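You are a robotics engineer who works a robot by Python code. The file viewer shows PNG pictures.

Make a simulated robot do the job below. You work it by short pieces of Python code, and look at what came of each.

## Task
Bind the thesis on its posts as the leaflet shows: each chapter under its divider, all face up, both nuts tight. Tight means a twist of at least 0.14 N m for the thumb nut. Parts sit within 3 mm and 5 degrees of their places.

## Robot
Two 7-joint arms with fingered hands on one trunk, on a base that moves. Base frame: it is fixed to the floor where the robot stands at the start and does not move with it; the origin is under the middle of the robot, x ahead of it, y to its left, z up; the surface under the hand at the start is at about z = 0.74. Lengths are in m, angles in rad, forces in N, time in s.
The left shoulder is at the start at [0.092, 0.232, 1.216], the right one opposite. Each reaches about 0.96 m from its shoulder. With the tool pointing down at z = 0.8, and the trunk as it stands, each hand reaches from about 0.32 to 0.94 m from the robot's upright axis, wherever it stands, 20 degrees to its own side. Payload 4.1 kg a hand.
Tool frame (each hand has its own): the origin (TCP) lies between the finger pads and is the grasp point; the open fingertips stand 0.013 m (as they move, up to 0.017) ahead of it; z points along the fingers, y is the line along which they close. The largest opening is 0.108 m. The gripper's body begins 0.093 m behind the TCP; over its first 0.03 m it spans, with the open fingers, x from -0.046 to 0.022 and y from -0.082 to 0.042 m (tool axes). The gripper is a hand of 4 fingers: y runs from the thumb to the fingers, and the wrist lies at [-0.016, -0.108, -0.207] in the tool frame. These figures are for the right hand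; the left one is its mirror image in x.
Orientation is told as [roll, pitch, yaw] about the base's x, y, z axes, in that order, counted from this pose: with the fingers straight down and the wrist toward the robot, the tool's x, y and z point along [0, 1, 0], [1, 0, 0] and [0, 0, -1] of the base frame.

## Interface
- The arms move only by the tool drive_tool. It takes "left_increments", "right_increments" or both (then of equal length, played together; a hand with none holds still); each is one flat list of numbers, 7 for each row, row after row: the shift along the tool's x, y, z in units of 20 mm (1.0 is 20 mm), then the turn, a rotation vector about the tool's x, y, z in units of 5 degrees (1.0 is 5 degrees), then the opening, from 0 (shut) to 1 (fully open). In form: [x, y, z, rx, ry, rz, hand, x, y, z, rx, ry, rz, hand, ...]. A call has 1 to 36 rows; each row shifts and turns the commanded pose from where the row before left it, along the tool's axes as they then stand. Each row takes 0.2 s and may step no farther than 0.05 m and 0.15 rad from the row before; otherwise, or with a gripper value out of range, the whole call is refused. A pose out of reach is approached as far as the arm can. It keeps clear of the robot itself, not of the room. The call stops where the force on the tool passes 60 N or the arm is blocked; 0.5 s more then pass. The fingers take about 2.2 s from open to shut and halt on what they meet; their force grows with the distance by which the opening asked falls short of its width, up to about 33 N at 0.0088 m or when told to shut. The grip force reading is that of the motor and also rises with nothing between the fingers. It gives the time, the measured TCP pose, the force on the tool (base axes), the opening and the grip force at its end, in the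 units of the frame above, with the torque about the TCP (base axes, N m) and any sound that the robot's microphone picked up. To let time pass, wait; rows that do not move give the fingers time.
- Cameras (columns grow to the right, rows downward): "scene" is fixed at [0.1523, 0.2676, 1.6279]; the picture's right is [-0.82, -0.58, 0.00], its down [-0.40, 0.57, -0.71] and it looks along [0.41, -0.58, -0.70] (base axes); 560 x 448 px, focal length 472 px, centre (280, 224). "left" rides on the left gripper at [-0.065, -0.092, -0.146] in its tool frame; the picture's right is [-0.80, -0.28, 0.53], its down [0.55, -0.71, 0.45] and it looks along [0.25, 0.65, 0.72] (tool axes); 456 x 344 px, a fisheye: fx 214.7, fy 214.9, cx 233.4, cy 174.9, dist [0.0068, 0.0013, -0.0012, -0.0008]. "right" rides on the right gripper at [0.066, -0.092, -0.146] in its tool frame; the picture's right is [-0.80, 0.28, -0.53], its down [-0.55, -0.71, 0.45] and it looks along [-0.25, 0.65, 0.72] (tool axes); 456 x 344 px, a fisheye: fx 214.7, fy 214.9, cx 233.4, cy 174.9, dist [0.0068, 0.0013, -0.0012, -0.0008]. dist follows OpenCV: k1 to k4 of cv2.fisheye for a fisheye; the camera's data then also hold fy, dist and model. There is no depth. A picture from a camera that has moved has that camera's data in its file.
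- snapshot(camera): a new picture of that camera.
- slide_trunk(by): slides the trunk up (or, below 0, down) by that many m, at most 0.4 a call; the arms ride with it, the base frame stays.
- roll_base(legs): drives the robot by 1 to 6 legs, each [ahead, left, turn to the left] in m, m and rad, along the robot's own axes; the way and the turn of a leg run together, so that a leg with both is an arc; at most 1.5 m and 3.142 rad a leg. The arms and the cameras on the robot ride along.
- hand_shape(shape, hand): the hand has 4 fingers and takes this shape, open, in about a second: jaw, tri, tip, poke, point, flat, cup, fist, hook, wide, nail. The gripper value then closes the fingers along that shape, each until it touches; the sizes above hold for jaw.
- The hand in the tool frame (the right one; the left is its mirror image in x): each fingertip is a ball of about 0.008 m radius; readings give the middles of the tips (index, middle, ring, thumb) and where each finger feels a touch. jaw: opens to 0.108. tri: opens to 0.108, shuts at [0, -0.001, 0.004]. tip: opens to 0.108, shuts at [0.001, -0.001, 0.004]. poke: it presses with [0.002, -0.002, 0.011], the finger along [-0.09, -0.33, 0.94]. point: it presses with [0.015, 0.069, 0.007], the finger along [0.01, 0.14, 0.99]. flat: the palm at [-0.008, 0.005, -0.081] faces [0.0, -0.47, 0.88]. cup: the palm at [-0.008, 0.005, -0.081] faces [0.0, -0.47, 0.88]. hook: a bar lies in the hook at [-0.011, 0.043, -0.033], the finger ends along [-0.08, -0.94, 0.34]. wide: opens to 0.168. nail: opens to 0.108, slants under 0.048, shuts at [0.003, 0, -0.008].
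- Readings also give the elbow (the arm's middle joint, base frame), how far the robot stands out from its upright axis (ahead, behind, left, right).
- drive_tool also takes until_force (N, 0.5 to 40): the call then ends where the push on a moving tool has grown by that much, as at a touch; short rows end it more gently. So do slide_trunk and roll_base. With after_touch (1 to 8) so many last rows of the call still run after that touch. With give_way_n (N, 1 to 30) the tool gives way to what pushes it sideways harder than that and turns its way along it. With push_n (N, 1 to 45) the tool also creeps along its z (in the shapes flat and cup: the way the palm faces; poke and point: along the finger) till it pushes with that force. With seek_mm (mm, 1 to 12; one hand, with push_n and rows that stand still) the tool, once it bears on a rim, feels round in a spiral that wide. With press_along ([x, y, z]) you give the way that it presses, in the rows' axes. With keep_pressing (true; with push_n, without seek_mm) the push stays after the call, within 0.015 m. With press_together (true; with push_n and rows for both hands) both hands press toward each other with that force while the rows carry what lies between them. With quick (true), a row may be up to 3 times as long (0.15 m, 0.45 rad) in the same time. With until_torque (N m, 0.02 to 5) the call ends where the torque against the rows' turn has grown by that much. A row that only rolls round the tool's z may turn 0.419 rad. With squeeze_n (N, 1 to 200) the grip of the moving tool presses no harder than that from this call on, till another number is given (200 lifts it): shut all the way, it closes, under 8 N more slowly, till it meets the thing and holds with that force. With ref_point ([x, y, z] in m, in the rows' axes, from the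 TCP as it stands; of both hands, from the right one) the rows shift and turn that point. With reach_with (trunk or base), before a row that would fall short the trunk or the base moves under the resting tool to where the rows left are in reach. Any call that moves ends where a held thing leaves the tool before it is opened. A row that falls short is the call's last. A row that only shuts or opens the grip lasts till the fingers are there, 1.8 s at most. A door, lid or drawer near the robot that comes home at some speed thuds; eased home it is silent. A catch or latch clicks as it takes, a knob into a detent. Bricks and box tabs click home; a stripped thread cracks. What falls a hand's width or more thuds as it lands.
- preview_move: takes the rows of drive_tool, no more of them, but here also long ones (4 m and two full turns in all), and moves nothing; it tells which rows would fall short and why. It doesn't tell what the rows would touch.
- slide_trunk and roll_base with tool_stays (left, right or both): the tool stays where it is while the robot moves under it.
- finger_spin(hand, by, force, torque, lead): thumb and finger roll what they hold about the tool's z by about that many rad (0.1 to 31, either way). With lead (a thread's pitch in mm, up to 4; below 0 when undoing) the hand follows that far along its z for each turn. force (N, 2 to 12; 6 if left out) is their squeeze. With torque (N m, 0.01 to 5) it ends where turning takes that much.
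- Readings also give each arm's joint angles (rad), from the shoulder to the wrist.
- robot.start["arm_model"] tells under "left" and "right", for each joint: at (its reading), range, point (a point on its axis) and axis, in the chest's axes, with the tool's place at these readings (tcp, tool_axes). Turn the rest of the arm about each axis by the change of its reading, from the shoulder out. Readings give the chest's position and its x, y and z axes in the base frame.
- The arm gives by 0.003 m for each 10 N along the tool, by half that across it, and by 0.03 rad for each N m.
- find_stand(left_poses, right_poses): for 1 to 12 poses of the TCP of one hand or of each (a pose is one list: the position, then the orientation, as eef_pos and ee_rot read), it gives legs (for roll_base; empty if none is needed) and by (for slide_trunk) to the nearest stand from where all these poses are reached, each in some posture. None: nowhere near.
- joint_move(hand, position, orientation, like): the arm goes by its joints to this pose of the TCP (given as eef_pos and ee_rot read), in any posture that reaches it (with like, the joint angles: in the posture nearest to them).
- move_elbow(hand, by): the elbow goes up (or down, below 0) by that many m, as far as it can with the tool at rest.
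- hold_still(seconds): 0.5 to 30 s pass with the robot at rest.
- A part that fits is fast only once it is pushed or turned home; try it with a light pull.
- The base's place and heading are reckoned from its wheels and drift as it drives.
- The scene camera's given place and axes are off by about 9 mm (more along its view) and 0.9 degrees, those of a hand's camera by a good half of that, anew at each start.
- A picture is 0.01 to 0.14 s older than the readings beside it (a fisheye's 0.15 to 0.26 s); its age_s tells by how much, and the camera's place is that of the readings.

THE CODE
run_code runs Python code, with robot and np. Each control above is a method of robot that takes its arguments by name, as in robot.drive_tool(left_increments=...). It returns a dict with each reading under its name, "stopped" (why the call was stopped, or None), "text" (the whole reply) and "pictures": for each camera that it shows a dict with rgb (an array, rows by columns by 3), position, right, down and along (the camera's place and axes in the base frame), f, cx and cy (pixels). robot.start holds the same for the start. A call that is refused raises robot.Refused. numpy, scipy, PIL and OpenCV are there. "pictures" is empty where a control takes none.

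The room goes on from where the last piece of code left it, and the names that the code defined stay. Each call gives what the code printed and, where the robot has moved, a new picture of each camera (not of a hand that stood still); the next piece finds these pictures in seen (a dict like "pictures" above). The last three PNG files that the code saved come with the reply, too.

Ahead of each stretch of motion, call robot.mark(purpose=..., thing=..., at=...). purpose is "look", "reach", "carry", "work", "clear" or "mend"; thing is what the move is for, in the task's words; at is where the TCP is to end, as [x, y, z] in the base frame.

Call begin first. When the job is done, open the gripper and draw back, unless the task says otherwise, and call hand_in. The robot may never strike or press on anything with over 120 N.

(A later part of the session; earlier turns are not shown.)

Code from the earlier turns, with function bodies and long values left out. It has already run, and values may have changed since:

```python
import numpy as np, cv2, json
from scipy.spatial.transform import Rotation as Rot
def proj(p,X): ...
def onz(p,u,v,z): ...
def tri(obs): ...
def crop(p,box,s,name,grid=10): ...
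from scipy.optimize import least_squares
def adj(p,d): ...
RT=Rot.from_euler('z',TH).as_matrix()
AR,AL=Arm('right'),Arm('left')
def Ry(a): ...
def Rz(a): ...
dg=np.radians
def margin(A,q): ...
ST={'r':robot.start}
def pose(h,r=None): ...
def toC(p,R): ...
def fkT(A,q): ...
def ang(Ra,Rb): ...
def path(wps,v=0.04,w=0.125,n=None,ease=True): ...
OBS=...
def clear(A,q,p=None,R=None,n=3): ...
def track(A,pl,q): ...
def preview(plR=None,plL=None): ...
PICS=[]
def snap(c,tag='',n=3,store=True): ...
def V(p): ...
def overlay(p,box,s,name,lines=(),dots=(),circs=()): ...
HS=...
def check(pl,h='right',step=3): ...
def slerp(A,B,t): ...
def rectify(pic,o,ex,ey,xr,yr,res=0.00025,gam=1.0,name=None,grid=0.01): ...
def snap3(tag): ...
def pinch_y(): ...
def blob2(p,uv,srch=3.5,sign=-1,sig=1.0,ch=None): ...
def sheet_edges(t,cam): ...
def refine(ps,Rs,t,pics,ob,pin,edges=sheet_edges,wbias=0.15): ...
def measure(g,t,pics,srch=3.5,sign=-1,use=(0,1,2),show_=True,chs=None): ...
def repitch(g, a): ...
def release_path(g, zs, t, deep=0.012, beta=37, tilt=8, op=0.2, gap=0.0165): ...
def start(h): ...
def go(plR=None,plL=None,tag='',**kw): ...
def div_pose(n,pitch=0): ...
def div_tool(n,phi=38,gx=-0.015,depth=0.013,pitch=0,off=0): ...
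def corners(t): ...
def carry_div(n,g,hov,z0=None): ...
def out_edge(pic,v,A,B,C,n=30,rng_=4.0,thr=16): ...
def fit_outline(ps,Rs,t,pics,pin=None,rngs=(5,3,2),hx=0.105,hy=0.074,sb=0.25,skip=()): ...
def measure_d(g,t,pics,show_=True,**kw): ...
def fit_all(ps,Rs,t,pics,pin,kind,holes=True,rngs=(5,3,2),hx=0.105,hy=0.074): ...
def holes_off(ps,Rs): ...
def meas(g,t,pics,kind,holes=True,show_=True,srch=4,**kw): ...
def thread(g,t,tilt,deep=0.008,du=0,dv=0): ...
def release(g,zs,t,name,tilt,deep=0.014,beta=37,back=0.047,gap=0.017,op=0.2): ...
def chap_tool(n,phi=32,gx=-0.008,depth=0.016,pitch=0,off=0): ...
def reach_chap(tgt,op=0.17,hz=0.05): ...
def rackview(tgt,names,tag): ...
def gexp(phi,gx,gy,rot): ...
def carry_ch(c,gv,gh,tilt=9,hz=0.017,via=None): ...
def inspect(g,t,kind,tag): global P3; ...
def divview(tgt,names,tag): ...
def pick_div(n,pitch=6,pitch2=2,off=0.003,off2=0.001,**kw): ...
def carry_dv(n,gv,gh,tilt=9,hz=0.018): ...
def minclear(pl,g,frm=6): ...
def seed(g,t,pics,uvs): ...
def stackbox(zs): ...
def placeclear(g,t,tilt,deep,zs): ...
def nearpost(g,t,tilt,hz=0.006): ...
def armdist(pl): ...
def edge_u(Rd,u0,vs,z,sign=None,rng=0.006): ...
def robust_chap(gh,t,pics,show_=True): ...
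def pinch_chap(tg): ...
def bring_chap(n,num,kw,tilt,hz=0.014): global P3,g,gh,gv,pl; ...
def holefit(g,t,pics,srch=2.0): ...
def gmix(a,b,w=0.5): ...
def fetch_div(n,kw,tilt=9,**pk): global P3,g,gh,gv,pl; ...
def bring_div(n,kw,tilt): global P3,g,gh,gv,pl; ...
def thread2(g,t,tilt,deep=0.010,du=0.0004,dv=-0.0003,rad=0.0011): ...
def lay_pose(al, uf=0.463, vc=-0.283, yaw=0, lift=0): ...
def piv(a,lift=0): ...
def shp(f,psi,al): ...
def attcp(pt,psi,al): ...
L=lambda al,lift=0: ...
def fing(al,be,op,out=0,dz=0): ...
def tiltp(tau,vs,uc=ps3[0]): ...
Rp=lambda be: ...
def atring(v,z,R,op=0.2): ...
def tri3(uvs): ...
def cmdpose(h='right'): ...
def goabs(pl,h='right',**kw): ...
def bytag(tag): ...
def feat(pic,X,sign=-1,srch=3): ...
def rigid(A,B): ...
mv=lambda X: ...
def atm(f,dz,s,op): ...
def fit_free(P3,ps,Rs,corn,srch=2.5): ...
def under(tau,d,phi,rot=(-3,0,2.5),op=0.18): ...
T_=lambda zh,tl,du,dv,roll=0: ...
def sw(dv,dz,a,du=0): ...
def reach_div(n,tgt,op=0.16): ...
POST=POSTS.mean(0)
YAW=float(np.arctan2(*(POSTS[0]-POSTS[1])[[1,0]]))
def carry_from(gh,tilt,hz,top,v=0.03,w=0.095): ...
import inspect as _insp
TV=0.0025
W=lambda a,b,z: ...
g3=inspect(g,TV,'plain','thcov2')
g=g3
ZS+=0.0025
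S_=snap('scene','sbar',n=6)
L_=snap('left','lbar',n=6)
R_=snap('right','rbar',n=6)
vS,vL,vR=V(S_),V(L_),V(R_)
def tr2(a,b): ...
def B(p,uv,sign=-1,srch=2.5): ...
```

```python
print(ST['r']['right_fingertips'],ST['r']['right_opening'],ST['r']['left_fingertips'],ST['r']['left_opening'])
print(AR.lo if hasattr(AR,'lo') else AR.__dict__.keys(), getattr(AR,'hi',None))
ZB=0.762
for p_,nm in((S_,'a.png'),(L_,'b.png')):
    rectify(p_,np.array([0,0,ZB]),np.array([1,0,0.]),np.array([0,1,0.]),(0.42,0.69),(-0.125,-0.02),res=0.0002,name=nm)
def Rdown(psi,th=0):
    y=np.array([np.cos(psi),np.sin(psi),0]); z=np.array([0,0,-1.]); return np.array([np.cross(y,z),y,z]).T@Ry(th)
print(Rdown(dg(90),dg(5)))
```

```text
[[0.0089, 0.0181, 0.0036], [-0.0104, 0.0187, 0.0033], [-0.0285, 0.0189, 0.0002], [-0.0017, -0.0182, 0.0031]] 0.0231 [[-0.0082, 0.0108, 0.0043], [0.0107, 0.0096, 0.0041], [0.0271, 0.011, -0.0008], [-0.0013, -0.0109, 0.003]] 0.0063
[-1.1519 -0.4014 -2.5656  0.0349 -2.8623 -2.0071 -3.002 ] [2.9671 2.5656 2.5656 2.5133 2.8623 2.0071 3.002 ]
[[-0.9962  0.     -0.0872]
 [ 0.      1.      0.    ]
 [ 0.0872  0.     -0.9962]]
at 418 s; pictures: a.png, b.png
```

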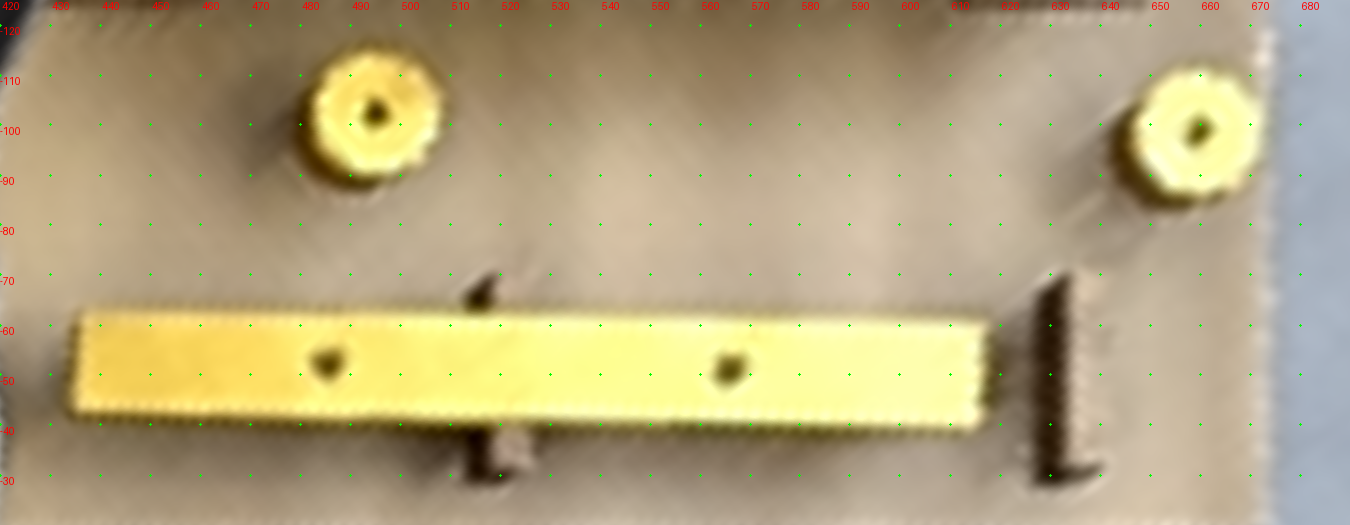

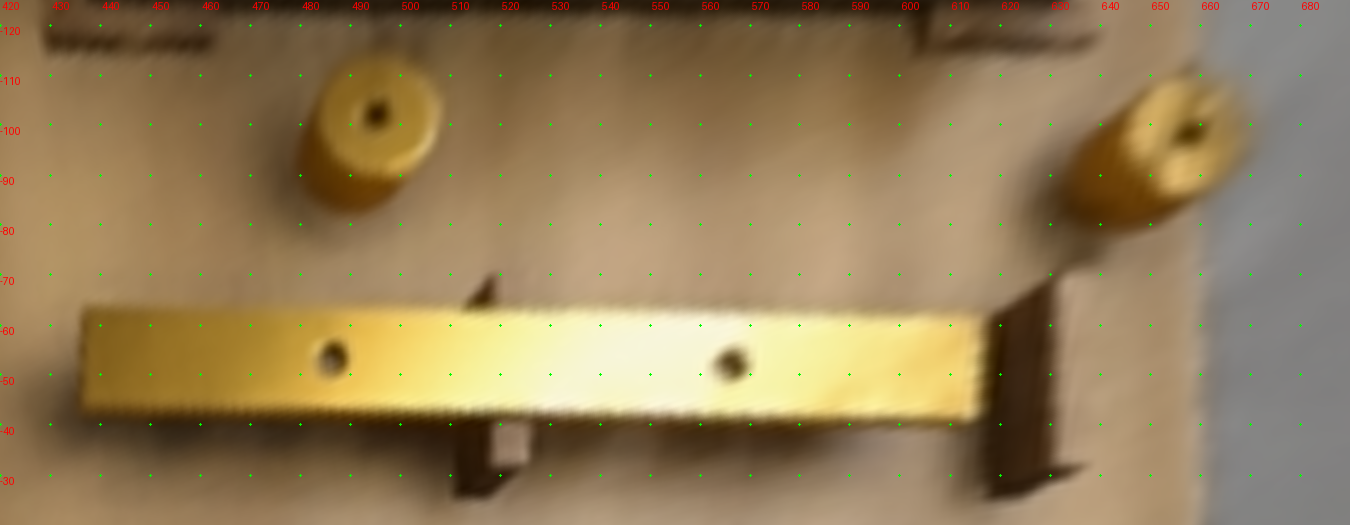

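```python
BC=np.array([0.526,-0.0515,0.7605]); BY=dg(1.1); TB=0.003
OBS['bar']=(BC.copy(),np.array([0.09,0.01,0.0015]),Rz(BY))
RB=Rdown(dg(90)+BY,dg(5)); pB=BC+Rz(BY)@[0.0255,0,0]+[0,0,0.0039]
hv=(pB+[0,0,0.035],RB); pre=(pB+[0.0,-0.012,0.075],RB)
p,R=pose('right'); s0=(p+[0.006,0.0,0.035],R)
print(np.degrees(Rot.from_matrix(RB@R.T).as_rotvec()))
Rm=Rdown(dg(-10),dg(25)); print(np.degrees(ang(R,Rm)),np.degrees(ang(Rm,RB)))
w=[(p,R,0.21),(p+[0.015,0.012,0.035],slerp(R,Rm,0.15),0.21),(np.array([0.585,-0.20,0.905]),Rm,0.28),(np.array([0.57,-0.10,0.875]),slerp(Rm,RB,0.68),0.33),(*pre,0.33),(*hv,0.33)]
pl=path(w,v=0.04,w=0.13); print(len(pl)); check(pl,step=2); rr=preview(pl)
pP=np.array([POST[0]+0.0255,POST[1],0.814]); RP=Rdown(dg(90),dg(5))
pl2=path([(*hv,0.3),(pB,RB,0.3)])+path([(pB,RB,0),(pB+[0,0,0.07],RB,0),(pP+[0,0,0.03],RP,0),(pP,RP,0)])
Q=track(AR,pl+pl2,ST['r']['right_joint angles'])
for (q,e),x in list(zip(Q,pl+pl2))[len(pl)::2]: print(x[0],np.round(q,2),round(e,4),clear(AR,q,x[0],x[1],2))
```

```text
[  13.5709   68.4654 -134.4878]
111.72192002277326 102.52528323267279
32
0 [ 0.5486 -0.3087  0.8632] [-0.12  0.97 -0.38  2.25 -2.35  1.33 -0.06] 0.0 [(0.063, 'pipR', 'stack'), (0.071, 'pipM', 'stack')]
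2 [ 0.5604 -0.2991  0.8907] [ 0.    1.03 -0.45  2.31 -2.38  1.4  -0.14] 0.0 [(0.084, 'pipR', 'stack'), (0.089, 'pipM', 'stack')]
4 [ 0.5669 -0.2864  0.8954] [ 0.1   1.05 -0.56  2.34 -2.47  1.41 -0.27] 0.0 [(0.086, 'pipR', 'stack'), (0.091, 'pipM', 'stack')]
6 [ 0.5722 -0.2735  0.8988] [ 0.2   1.06 -0.66  2.36 -2.56  1.44 -0.4 ] 0.0 [(0.089, 'pipR', 'stack'), (0.09, 'wrist', 'torso')]
8 [ 0.5766 -0.2603  0.9012] [ 0.29  1.05 -0.77  2.38 -2.66  1.48 -0.54] 0.0 [(0.08, 'wrist', 'torso'), (0.092, 'pipR', 'stack')]
10 [ 0.5801 -0.2462  0.903 ] [ 0.38  1.04 -0.87  2.4  -2.76  1.5  -0.69] 0.0 [(0.072, 'wrist', 'torso'), (0.096, 'pipR', 'stack')]
12 [ 0.5829 -0.2305  0.9042] [ 0.46  1.02 -0.97  2.41 -2.86  1.5  -0.85] 0.0 [(0.065, 'wrist', 'torso'), (0.103, 'pipR', 'stack')]
14 [ 0.5847 -0.2118  0.9049] [ 1.74  0.29 -2.54  2.37 -2.86  1.4   0.56] 0.0002 [(0.062, 'wrist', 'torso'), (0.077, 'fore3', 'torso')]
16 [ 0.5847 -0.1886  0.9043] [ 1.8   0.14 -2.57  2.35 -2.86  1.42  0.47] 0.0134 [(0.067, 'wrist', 'torso'), (0.073, 'fore3', 'torso')]
18 [ 0.5826 -0.1663  0.9002] [ 1.86  0.02 -2.57  2.32 -2.86  1.38  0.35] 0.0348 [(0.074, 'fore3', 'torso'), (0.082, 'wrist', 'torso')]
20 [ 0.5796 -0.1453  0.8941] [ 1.93 -0.11 -2.57  2.28 -2.86  1.31  0.25] 0.0591 [(0.078, 'fore3', 'torso'), (0.079, 'cam', 'lhand')]
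22 [ 0.5759 -0.1252  0.8866] [ 2.   -0.24 -2.57  2.24 -2.86  1.24  0.16] 0.0846 [(0.067, 'fore3', 'lhand'), (0.075, 'cam', 'lhand')]
24 [ 0.5714 -0.1055  0.8778] [ 1.86 -0.12 -2.57  2.13 -2.86  1.19 -0.29] 0.1297 [(0.064, 'fore3', 'lhand'), (0.072, 'cam', 'lhand')]
26 [ 0.5649 -0.0897  0.8691] [ 1.41  0.76 -1.95  2.02 -2.8   0.43 -1.69] 0.0 [(0.071, 'cam', 'lhand'), (0.092, 'thenar', 'posts')]
28 [ 0.5563 -0.0777  0.8588] [ 1.51  0.64 -2.06  1.92 -2.73  0.26 -1.85] 0.0 [(0.073, 'cam', 'lhand'), (0.086, 'thenar', 'posts')]
30 [ 0.5515 -0.0551  0.8146] [ 1.48  0.5  -2.11  1.76 -2.69  0.17 -1.95] 0.0 [(0.056, 'thenar', 'posts'), (0.061, 'cam', 'lhand')]
31 [ 0.5515 -0.051   0.7994] [ 1.45  0.48 -2.11  1.71 -2.68  0.15 -1.99] 0.0 [(0.047, 'thenar', 'posts'), (0.053, 'thenar', 'stack')]
right hand would fall short: row 17, 18, 19, 20, 21, 22, 23, 24, 25, 26, 27, 28, 29, 30 (row 17: joint 3, 5 at its end (1 is at the shoulder); short by 0.01 m and 0.14 rad; another posture of the arm reaches the last pose; with reach_with the robot looks for a place from which the rows are in reach)
right fingertips at the last pose, as now bent (base frame): [[0.518, -0.167, 0.797], [0.536, -0.171, 0.795], [0.554, -0.175, 0.798], [0.519, -0.205, 0.797]]
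[ 0.5515 -0.051   0.7877] [ 1.42  0.47 -2.1   1.68 -2.66  0.15 -2.02] 0.0 [(0.039, 'thenar', 'posts'), (0.043, 'thenar', 'stack')]
[ 0.5515 -0.051   0.7644] [ 1.37  0.45 -2.1   1.61 -2.64  0.12 -2.09] 0.0 [(0.027, 'thenar', 'stack'), (0.029, 'thenar', 'posts')]
[ 0.5515 -0.051   0.8093] [ 1.46  0.5  -2.1   1.72 -2.55  0.14 -2.12] 0.0 [(0.054, 'thenar', 'posts'), (0.059, 'pipM', 'drack')]
[ 0.5598 -0.0989  0.8414] [ 1.5   0.64 -2.12  1.84 -2.53  0.13 -2.18] 0.0 [(0.068, 'thenar', 'posts'), (0.082, 'thenar', 'stack')]
[ 0.5688 -0.1503  0.829 ] [ 1.45  0.75 -2.15  1.85 -2.56  0.08 -2.25] 0.0 [(0.046, 'pipI', 'posts'), (0.049, 'pipR', 'posts')]
at 418 s; pictures: scene
```

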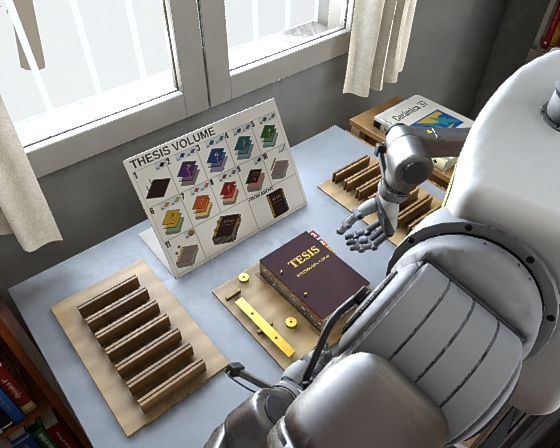

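```python
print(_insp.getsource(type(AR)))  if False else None
rng=np.random.default_rng(0)
def iks(A,p,R,n=40):
    out=[]
    for i in range(n):
        s=rng.uniform(A.lo*0.8,A.hi*0.8); q,e=A.ik(*toC(p,R),s,it=60,null=0.1)
        if e<1e-3 and not any(np.abs(q-o).max()<0.35 for o in out): out.append(q)
    return out
for q in sorted(iks(AR,pB+[0,0,0.035],RB,80),key=lambda q:-margin(AR,q)):
    print(np.round(q,2),round(margin(AR,q),2),'elbow',np.round(fkT(AR,q)[2][3],2))
print(np.round(fkT(AR,ST['r']['right_joint angles'])[2],3))
```

```text
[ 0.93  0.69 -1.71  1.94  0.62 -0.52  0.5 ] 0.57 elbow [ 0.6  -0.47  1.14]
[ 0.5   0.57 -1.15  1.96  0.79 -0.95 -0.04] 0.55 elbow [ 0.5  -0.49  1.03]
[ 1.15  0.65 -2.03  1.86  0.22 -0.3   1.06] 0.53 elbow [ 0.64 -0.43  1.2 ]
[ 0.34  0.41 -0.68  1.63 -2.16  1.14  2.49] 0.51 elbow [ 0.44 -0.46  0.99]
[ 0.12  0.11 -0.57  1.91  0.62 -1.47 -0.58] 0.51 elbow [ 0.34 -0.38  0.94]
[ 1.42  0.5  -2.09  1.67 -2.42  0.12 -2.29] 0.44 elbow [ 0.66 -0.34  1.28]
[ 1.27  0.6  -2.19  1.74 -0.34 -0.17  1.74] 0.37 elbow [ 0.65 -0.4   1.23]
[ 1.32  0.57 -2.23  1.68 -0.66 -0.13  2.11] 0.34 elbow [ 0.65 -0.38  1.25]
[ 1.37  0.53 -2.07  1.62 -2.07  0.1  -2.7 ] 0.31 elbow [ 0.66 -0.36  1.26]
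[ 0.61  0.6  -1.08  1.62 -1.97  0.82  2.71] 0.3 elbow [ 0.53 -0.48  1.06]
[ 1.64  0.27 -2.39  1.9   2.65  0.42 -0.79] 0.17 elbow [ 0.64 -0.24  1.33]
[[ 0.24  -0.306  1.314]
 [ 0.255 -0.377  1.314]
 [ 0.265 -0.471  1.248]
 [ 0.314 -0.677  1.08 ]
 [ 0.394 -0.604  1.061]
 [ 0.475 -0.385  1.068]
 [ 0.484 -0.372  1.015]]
at 418 s; pictures: none, as the robot has not moved
```

```python
RB2=Rdown(dg(-90)+BY,dg(5))
for q in sorted(iks(AR,pB+[-0.051,0,0.035],RB2,60),key=lambda q:-margin(AR,q))[:6]:
    print('alt',np.round(q,2),round(margin(AR,q),2),'elbow',np.round(fkT(AR,q)[2][3],2))
q0=np.array(ST['r']['right_joint angles'])
qe,e=AR.ik(*toC(pB+[0,0,0.035],RB),np.array([0.34,0.41,-0.68,1.63,-2.16,1.14,2.49]),it=60,null=0.1); print(qe,e)
for s in np.linspace(0,1,9):
    q=q0*(1-s)+qe*s; t_,R_m,Ps,As=fkT(AR,q); print(round(s,2),t_,'z',R_m[:,2],'y',R_m[:,1],clear(AR,q,None,None,2))
Q=track(AR,pl2,qe)
for (q,e),x in list(zip(Q,pl2))[::2]: print(x[0],np.round(q,2),round(e,4),clear(AR,q,x[0],x[1],3))
```

```text
alt [ 1.41  0.02 -2.    1.73  1.57 -1.49 -2.42] 0.42 elbow [ 0.59 -0.17  1.22]
alt [ 1.35  0.01 -1.96  1.31 -1.59  1.54  0.32] 0.41 elbow [ 0.59 -0.18  1.2 ]
alt [ 1.1   0.11 -1.74  1.73  1.31 -1.87 -2.47] 0.14 elbow [ 0.58 -0.24  1.13]
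[ 0.3741  0.4427 -0.7321  1.6272 -2.1297  1.0981  2.5209] 5.8340702929426635e-05
0.0 [ 0.5445 -0.3104  0.8571] z [ 0.4417  0.6663 -0.6008] y [-0.3278 -0.5035 -0.7994] [(0.059, 'pipR', 'stack'), (0.067, 'pipM', 'stack')]
0.12 [ 0.5639 -0.2903  0.8436] z [ 0.5736  0.5697 -0.5886] y [-0.5444 -0.2718 -0.7936] [(0.031, 'pipR', 'stack'), (0.032, 'pipM', 'stack')]
0.25 [ 0.5775 -0.2679  0.8297] z [ 0.6497  0.4411 -0.6191] y [-0.6892 -0.0018 -0.7245] [(0.01, 'pipI', 'stack'), (0.014, 'pipM', 'stack')]
0.38 [ 0.5851 -0.2419  0.8163] z [ 0.6609  0.3041 -0.6861] y [-0.7505  0.2729 -0.6019] [(0.002, 'pipI', 'stack'), (0.009, 'pipM', 'stack')]
0.5 [ 0.5867 -0.2116  0.8048] z [ 0.6054  0.1792 -0.7755] y [-0.726   0.5236 -0.4458] [(-0.002, 'pipI', 'stack'), (0.008, 'pipM', 'stack')]
0.62 [ 0.5831 -0.1768  0.7965] z [ 0.489   0.0809 -0.8685] y [-0.6229  0.7294 -0.2827] [(-0.004, 'pipM', 'posts'), (-0.003, 'pipI', 'posts')]
0.75 [ 0.5752 -0.1379  0.7926] z [ 0.3233  0.0172 -0.9461] y [-0.4562  0.8788 -0.1399] [(0.02, 'pipI', 'stack'), (0.025, 'pipI', 'posts')]
0.88 [ 0.5643 -0.0957  0.7935] z [ 0.1249 -0.0096 -0.9921] y [-0.2469  0.9682 -0.0405] [(0.023, 'thenar', 'posts'), (0.037, 'thenar', 'stack')]
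1.0 [ 0.5515 -0.051   0.7994] z [-0.0872 -0.0016 -0.9962] y [-0.0193  0.9998  0.0001] [(0.047, 'thenar', 'posts'), (0.053, 'thenar', 'stack')]
[ 0.5515 -0.051   0.7877] [ 0.37  0.44 -0.74  1.6  -2.13  1.08  2.5 ] 0.0 [(0.039, 'thenar', 'posts'), (0.043, 'thenar', 'stack'), (0.052, 'pipI', 'bar')]
[ 0.5515 -0.051   0.7644] [ 0.35  0.42 -0.75  1.54 -2.12  1.03  2.44] 0.0 [(0.027, 'thenar', 'stack'), (0.029, 'thenar', 'posts'), (0.032, 'pipI', 'bar')]
[ 0.5515 -0.051   0.8093] [ 0.39  0.45 -0.73  1.65 -2.13  1.11  2.55] 0.0 [(0.054, 'thenar', 'posts'), (0.059, 'pipM', 'drack'), (0.06, 'cam', 'lhand')]
[ 0.5598 -0.0989  0.8414] [ 0.36  0.57 -0.68  1.77 -2.05  1.15  2.56] 0.0 [(0.068, 'thenar', 'posts'), (0.082, 'thenar', 'stack'), (0.091, 'cam', 'lhand')]
[ 0.5688 -0.1503  0.829 ] [ 0.29  0.67 -0.64  1.77 -1.97  1.11  2.45] 0.0 [(0.046, 'pipI', 'posts'), (0.049, 'pipR', 'posts'), (0.051, 'pipM', 'posts')]
at 418 s; pictures: none, as the robot has not moved
```

```python
def jpath(A,h,qe,pe,Re,bump,o0,o1,n=12,prof=None):
    q0=np.array(ST['r'][h+'_joint angles']); p0,R0=pose(h)
    f0=fkT(A,q0); f1=fkT(A,qe); d0=p0-f0[0]; d1=pe-f1[0]; D0=R0@f0[1].T; D1=Re@f1[1].T; w=[]
    for s in np.linspace(0,1,n+1):
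        t_,Rm,_,_=fkT(A,q0*(1-s)+qe*s); b=np.sin(np.pi*s)**0.8 if prof is None else prof(s)
        w.append((t_+d0*(1-s)+d1*s+np.array(bump)*abs(b),slerp(D0,D1,s)@Rm,o0+(o1-o0)*min(1,s*1.5)))
    return w
w=jpath(AR,'right',qe,pB+[0,0,0.035],RB,[0,0,0.07],0.21,0.33,prof=lambda s:max(0,np.sin(np.pi*s))**0.8)
pl=path(w,v=0.04,w=0.135); print(len(pl)); check(pl,step=2); rr=preview(pl)
if 'every row' in rr['text']:
    robot.mark(purpose='reach',thing='brass bar',at=list(RT@pB))
    r=go(pl); print(r['right_fingertips'])
    P3=snap3('hbar')
    tips=[(pB+RB@np.array(t),0.008) for t in r['right_fingertips']]
    def barlines(c,Rb,z=TB/2):
        cs=[c+Rb@np.array([x,y,z]) for x,y in((0.09,0.01),(-0.09,0.01),(-0.09,-0.01),(0.09,-0.01))]
        return [(cs[i],cs[(i+1)%4]) for i in range(4)],[c+Rb@np.array([x,0,z]) for x in(0.04,-0.04)]
    ln,dt=barlines(BC,Rz(BY))
    overlay(bytag('hbar')['right'],(60,120,330,300),5,'a.png',lines=ln,dots=dt,circs=tips)
```

```text
22
0 [ 0.5488 -0.3078  0.86  ] [-0.14  0.94 -0.36  2.24 -2.34  1.33 -0.  ] 0.0 [(0.058, 'pipR', 'stack'), (0.065, 'pipM', 'stack')]
2 [ 0.5617 -0.2945  0.8729] [-0.1   0.88 -0.33  2.23 -2.3   1.38  0.21] 0.0 [(0.06, 'pipR', 'stack'), (0.061, 'pipM', 'stack')]
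4 [ 0.5731 -0.2785  0.8799] [-0.06  0.81 -0.31  2.21 -2.27  1.43  0.45] 0.0 [(0.061, 'pipI', 'stack'), (0.062, 'pipM', 'stack')]
6 [ 0.5814 -0.2605  0.8822] [-0.01  0.74 -0.31  2.18 -2.25  1.47  0.69] 0.0 [(0.064, 'pipI', 'stack'), (0.069, 'pipM', 'stack')]
8 [ 0.5862 -0.24    0.8811] [ 0.03  0.67 -0.32  2.15 -2.25  1.49  0.93] 0.0 [(0.067, 'pipI', 'stack'), (0.075, 'pipM', 'stack')]
10 [ 0.5873 -0.2165  0.8757] [ 0.07  0.6  -0.33  2.1  -2.25  1.5   1.18] 0.0 [(0.068, 'pipI', 'stack'), (0.074, 'pipM', 'posts')]
12 [ 0.5854 -0.1899  0.8668] [ 0.11  0.52 -0.34  2.04 -2.26  1.5   1.41] 0.0 [(0.056, 'pipI', 'posts'), (0.062, 'pipM', 'posts')]
14 [ 0.5805 -0.1602  0.855 ] [ 0.13  0.45 -0.36  1.97 -2.27  1.49  1.64] 0.0 [(0.048, 'pipI', 'posts'), (0.061, 'pipI', 'stack')]
16 [ 0.5729 -0.1275  0.8407] [ 0.16  0.37 -0.37  1.88 -2.29  1.46  1.86] 0.0 [(0.059, 'pipI', 'posts'), (0.065, 'pipI', 'stack')]
18 [ 0.5634 -0.0922  0.8244] [ 0.17  0.29 -0.38  1.78 -2.32  1.43  2.07] 0.0 [(0.054, 'thenar', 'posts'), (0.067, 'thenar', 'stack')]
20 [ 0.5538 -0.0587  0.8047] [ 0.18  0.21 -0.39  1.67 -2.34  1.38  2.25] 0.0 [(0.047, 'thenar', 'posts'), (0.054, 'thenar', 'stack')]
21 [ 0.5515 -0.051   0.7994] [ 0.19  0.2  -0.4   1.65 -2.34  1.36  2.29] 0.0 [(0.047, 'thenar', 'posts'), (0.053, 'thenar', 'stack')]
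every row is in reach
right fingertips at the last pose, as now bent (base frame): [[0.518, -0.167, 0.797], [0.536, -0.171, 0.795], [0.554, -0.174, 0.798], [0.519, -0.205, 0.797]]
t 424.0 stopped None heard None
right [ 0.5532 -0.0497  0.8007] err mm [1.7 1.3 1.3] deg [ 0.29 -0.07  0.14] F [0.1, 0.2, 0.2] T [0.0, -0.01, -0.02] open 0.0361 0.0 q [0.182, 0.188, -0.389, 1.655, -2.346, 1.377, 2.281] touch None
[[0.0093, 0.0254, 0.0044], [-0.0087, 0.0253, 0.0042], [-0.0282, 0.0253, -0.0009], [-0.0022, -0.0249, 0.0033]]
at 424 s; pictures: scene, right, left, a.png
```

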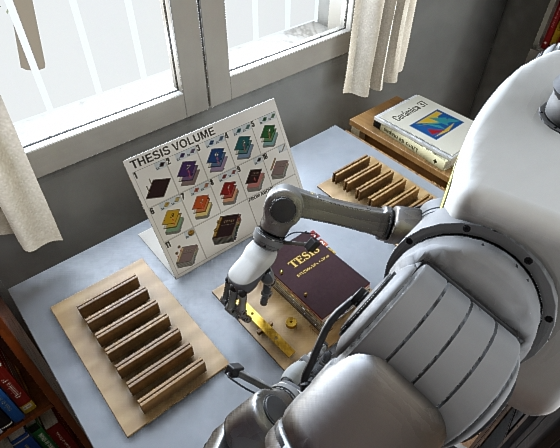

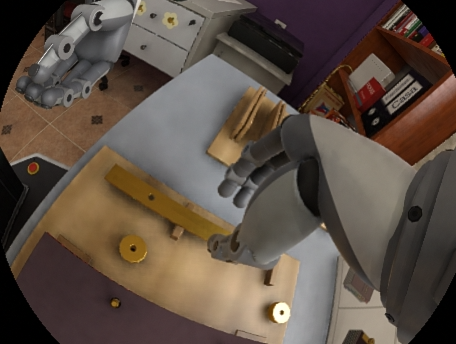

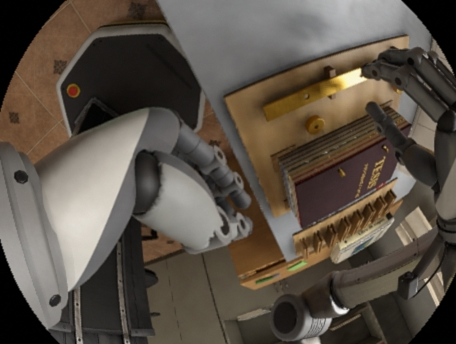

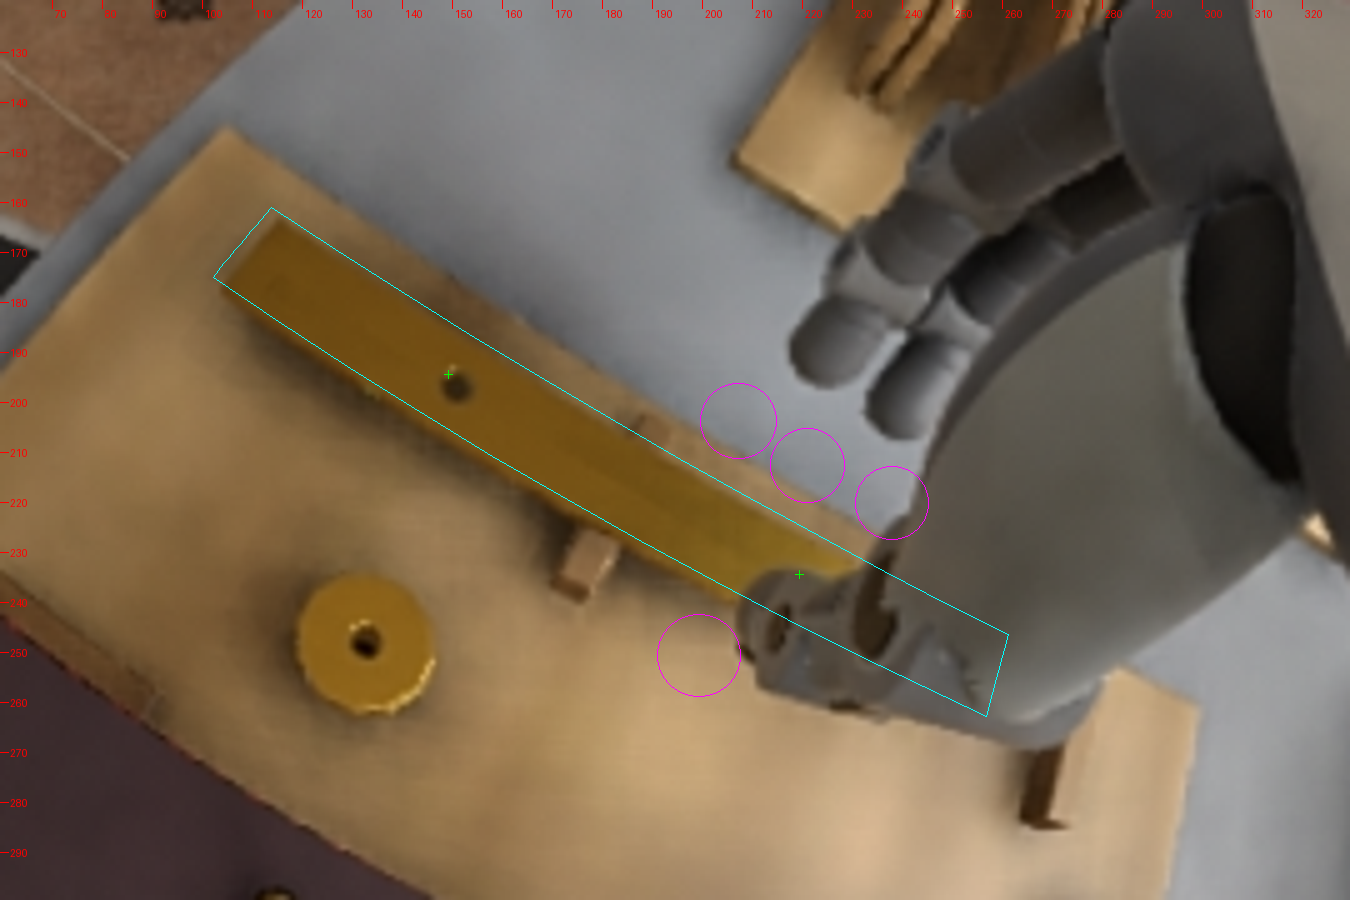

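```python
PH=bytag('hbar'); Rh=PH['right']; vh=V(Rh)
pts={'h2':(np.array([0.4858,-0.0523,0.762]),B(Rh,(151,197))),'n2':(np.array([0.4955,-0.1026,0.761]),B(Rh,(133,248))),'n1':(np.array([0.6605,-0.0997,0.7604]),B(Rh,(281,312.5))),
 'cNL':(BC+Rz(BY)@[-0.09,0.01,0.0015],np.array([115.5,163.3])),'cNR':(BC+Rz(BY)@[-0.09,-0.01,0.0015],np.array([104.5,176.5])),'p2':(np.array([0.5033,-0.1502,0.8138]),np.array([114.5,303.]))}
for k,(X,uv) in pts.items(): print(k,np.round(uv,1),np.round(uv-proj(vh,X),1),np.round((onz(vh,*uv,X[2])-X)*1e3,1))
def f(x): return np.concatenate([proj(adj(vh,x),X)-uv for k,(X,uv) in pts.items()]+[x[3:]/0.004*0.5,x[:3]/0.003*0.5])
s=least_squares(f,np.zeros(6)); print(np.round(s.x*1e3,1),np.round(s.fun,1))
def f2(x):
    q=dict(vh); q['position']=vh['position']+x; return np.concatenate([proj(q,X)-uv for k,(X,uv) in pts.items()])
s=least_squares(f2,np.zeros(3)); print(np.round(s.x*1e3,1),np.round(s.fun,1))
p,R=pose('right'); tp=[(p+R@np.array(t),0.008) for t in ST['r']['right_fingertips']]
overlay(PH['scene'],(205,255,305,355),9,'a.png',circs=tp,lines=ln); overlay(PH['left'],(330,40,430,140),9,'b.png',circs=tp,lines=ln); overlay(Rh,(90,160,300,330),6,'c.png',circs=tp,dots=[X for X,_ in pts.values()])
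```

```text
h2 [149.7 196.8] [0.6 2.5] [ 1.9 -1.9  0. ]
n2 [132.8 249.5] [2.1 6.1] [ 4.3 -3.8  0. ]
n1 [281.5 312. ] [2.5 2.1] [ 4.2 -1.4  0. ]
cNL [115.5 163.3] [1.6 2.4] [ 3.1 -1.1  0. ]
cNR [104.5 176.5] [2.4 1.6] [3.  0.1 0. ]
p2 [114.5 303. ] [5.5 6.9] [ 4.7 -2.   0. ]
[-4.3 -3.3  1.7  2.4 -5.8  1.1] [ 1.6  0.6  0.5 -2.1  0.2  0.2 -0.3  0.1 -1.   1.3 -0.7  0.1  0.3 -0.7  0.1 -0.7 -0.5  0.3]
[-3.9  2.2 -1.5] [ 1.8  0.7  0.6 -2.1  0.6  0.6  0.1  0.3 -0.7  1.4 -1.3 -0.3]
at 424 s; pictures: a.png, b.png, c.png
```

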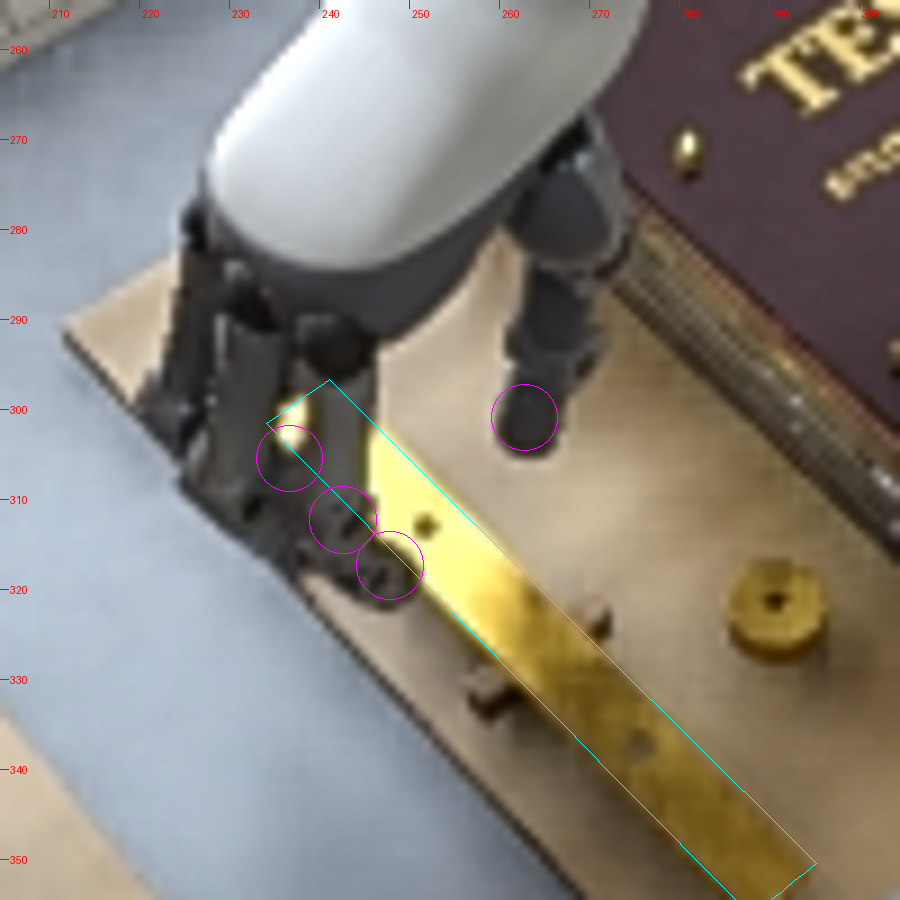

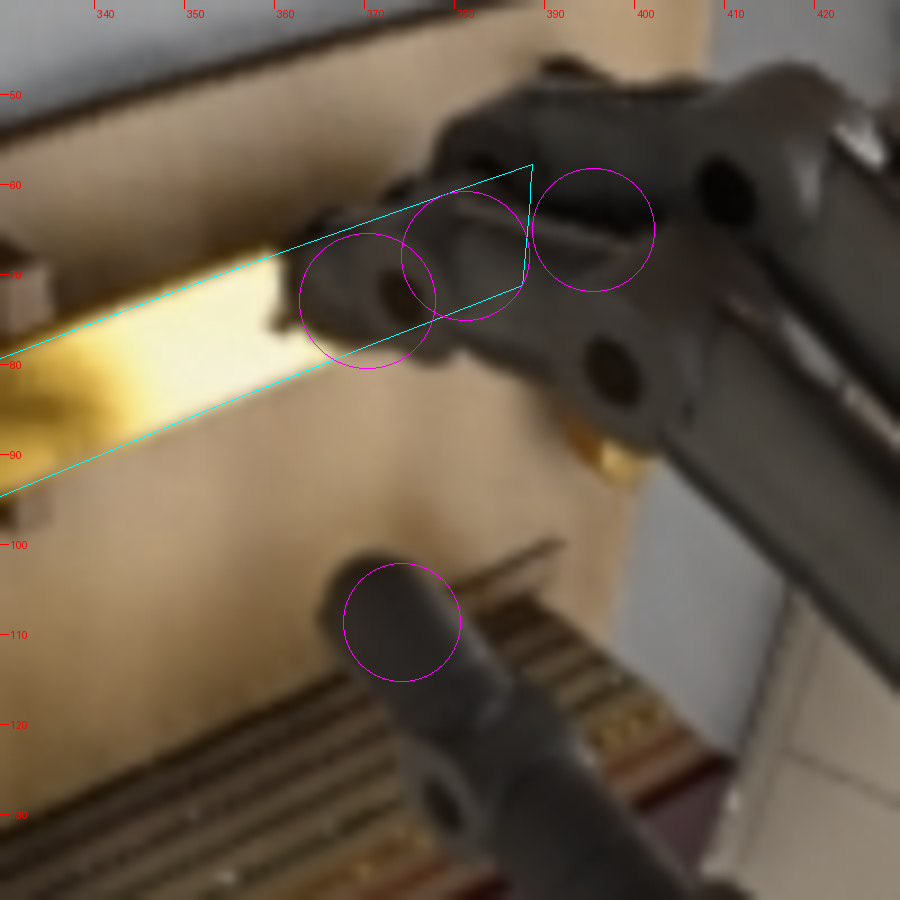

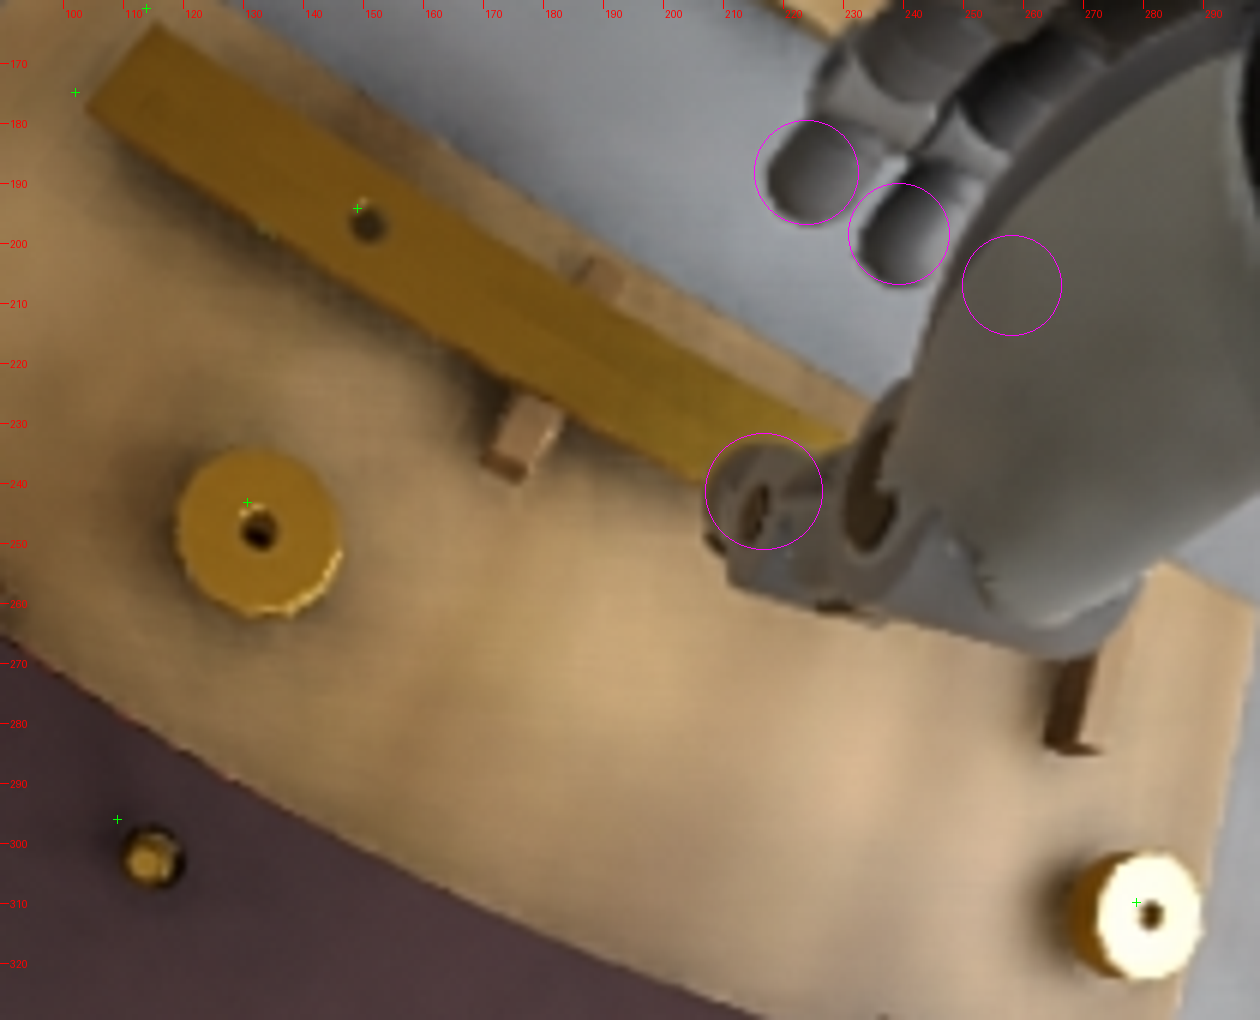

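```python
vS,vL=V(PH['scene']),V(PH['left'])
for a,b,t_ in (((262.8,301.9),(371.2,107.3),tp[3][0]),((247.2,318.3),(368,71.3),tp[0][0])):
    X,e=tri([(vS,*a),(vL,*b)]); print(np.round((X-t_)*1e3,1),e)
COR=np.array([-0.003,0.0018,-0.0012])
pc=pB-COR
r=goabs(path([(*cmdpose('right'),0.33),(pc+[0,0,0.015],RB,0.32),(pc,RB,0.30)],v=0.015),until_force=5)
if not r['stopped']:
    r=goabs([(pc,RB,0)]*2,squeeze_n=16); print(r['right_fingertips'])
    P3=snap3('gbar')
    overlay(bytag('gbar')['right'],(90,120,330,300),5,'a.png'); overlay(bytag('gbar')['left'],(250,30,420,140),7,'b.png',lines=ln); overlay(bytag('gbar')['scene'],(205,265,305,365),9,'c.png',lines=ln)
```

```text
[-0.  -0.7 -4.5] [array([0.2, 0.1]), array([ 0.3, -0.3])]
[ 0.4  0.7 -3.3] [array([0.3, 0. ]), array([ 0.3, -0.5])]
t 425.8 stopped None heard None
right [ 0.5555 -0.0531  0.7651] err mm [ 1.  -0.3 -0.5] deg [0.29 0.05 0.14] F [-0.2, 0.3, -0.4] T [-0.02, 0.02, -0.04] open 0.0334 0.0 q [0.178, 0.208, -0.421, 1.56, -2.32, 1.281, 2.225] touch None
t 427.3 stopped None heard None
right [ 0.5555 -0.0534  0.7651] err mm [ 1.  -0.5 -0.5] deg [ 0.29 -0.07  0.14] F [0.2, -0.7, 0.3] T [0.0, -0.03, -0.02] open 0.0167 16.0 q [0.178, 0.208, -0.421, 1.562, -2.32, 1.281, 2.225] touch [[0.0097, 0.0096, 0.0041], [-0.01, 0.0088, 0.0042], [-0.027, 0.0059, -0.0004], [-0.0011, -0.0119, 0.0024]]
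[[0.0087, 0.0143, 0.0039], [-0.0103, 0.0131, 0.003], [-0.0278, 0.0121, 0.0001], [-0.0002, -0.0171, 0.0024]]
at 427 s; pictures: scene, right, a.png, b.png, c.png
```

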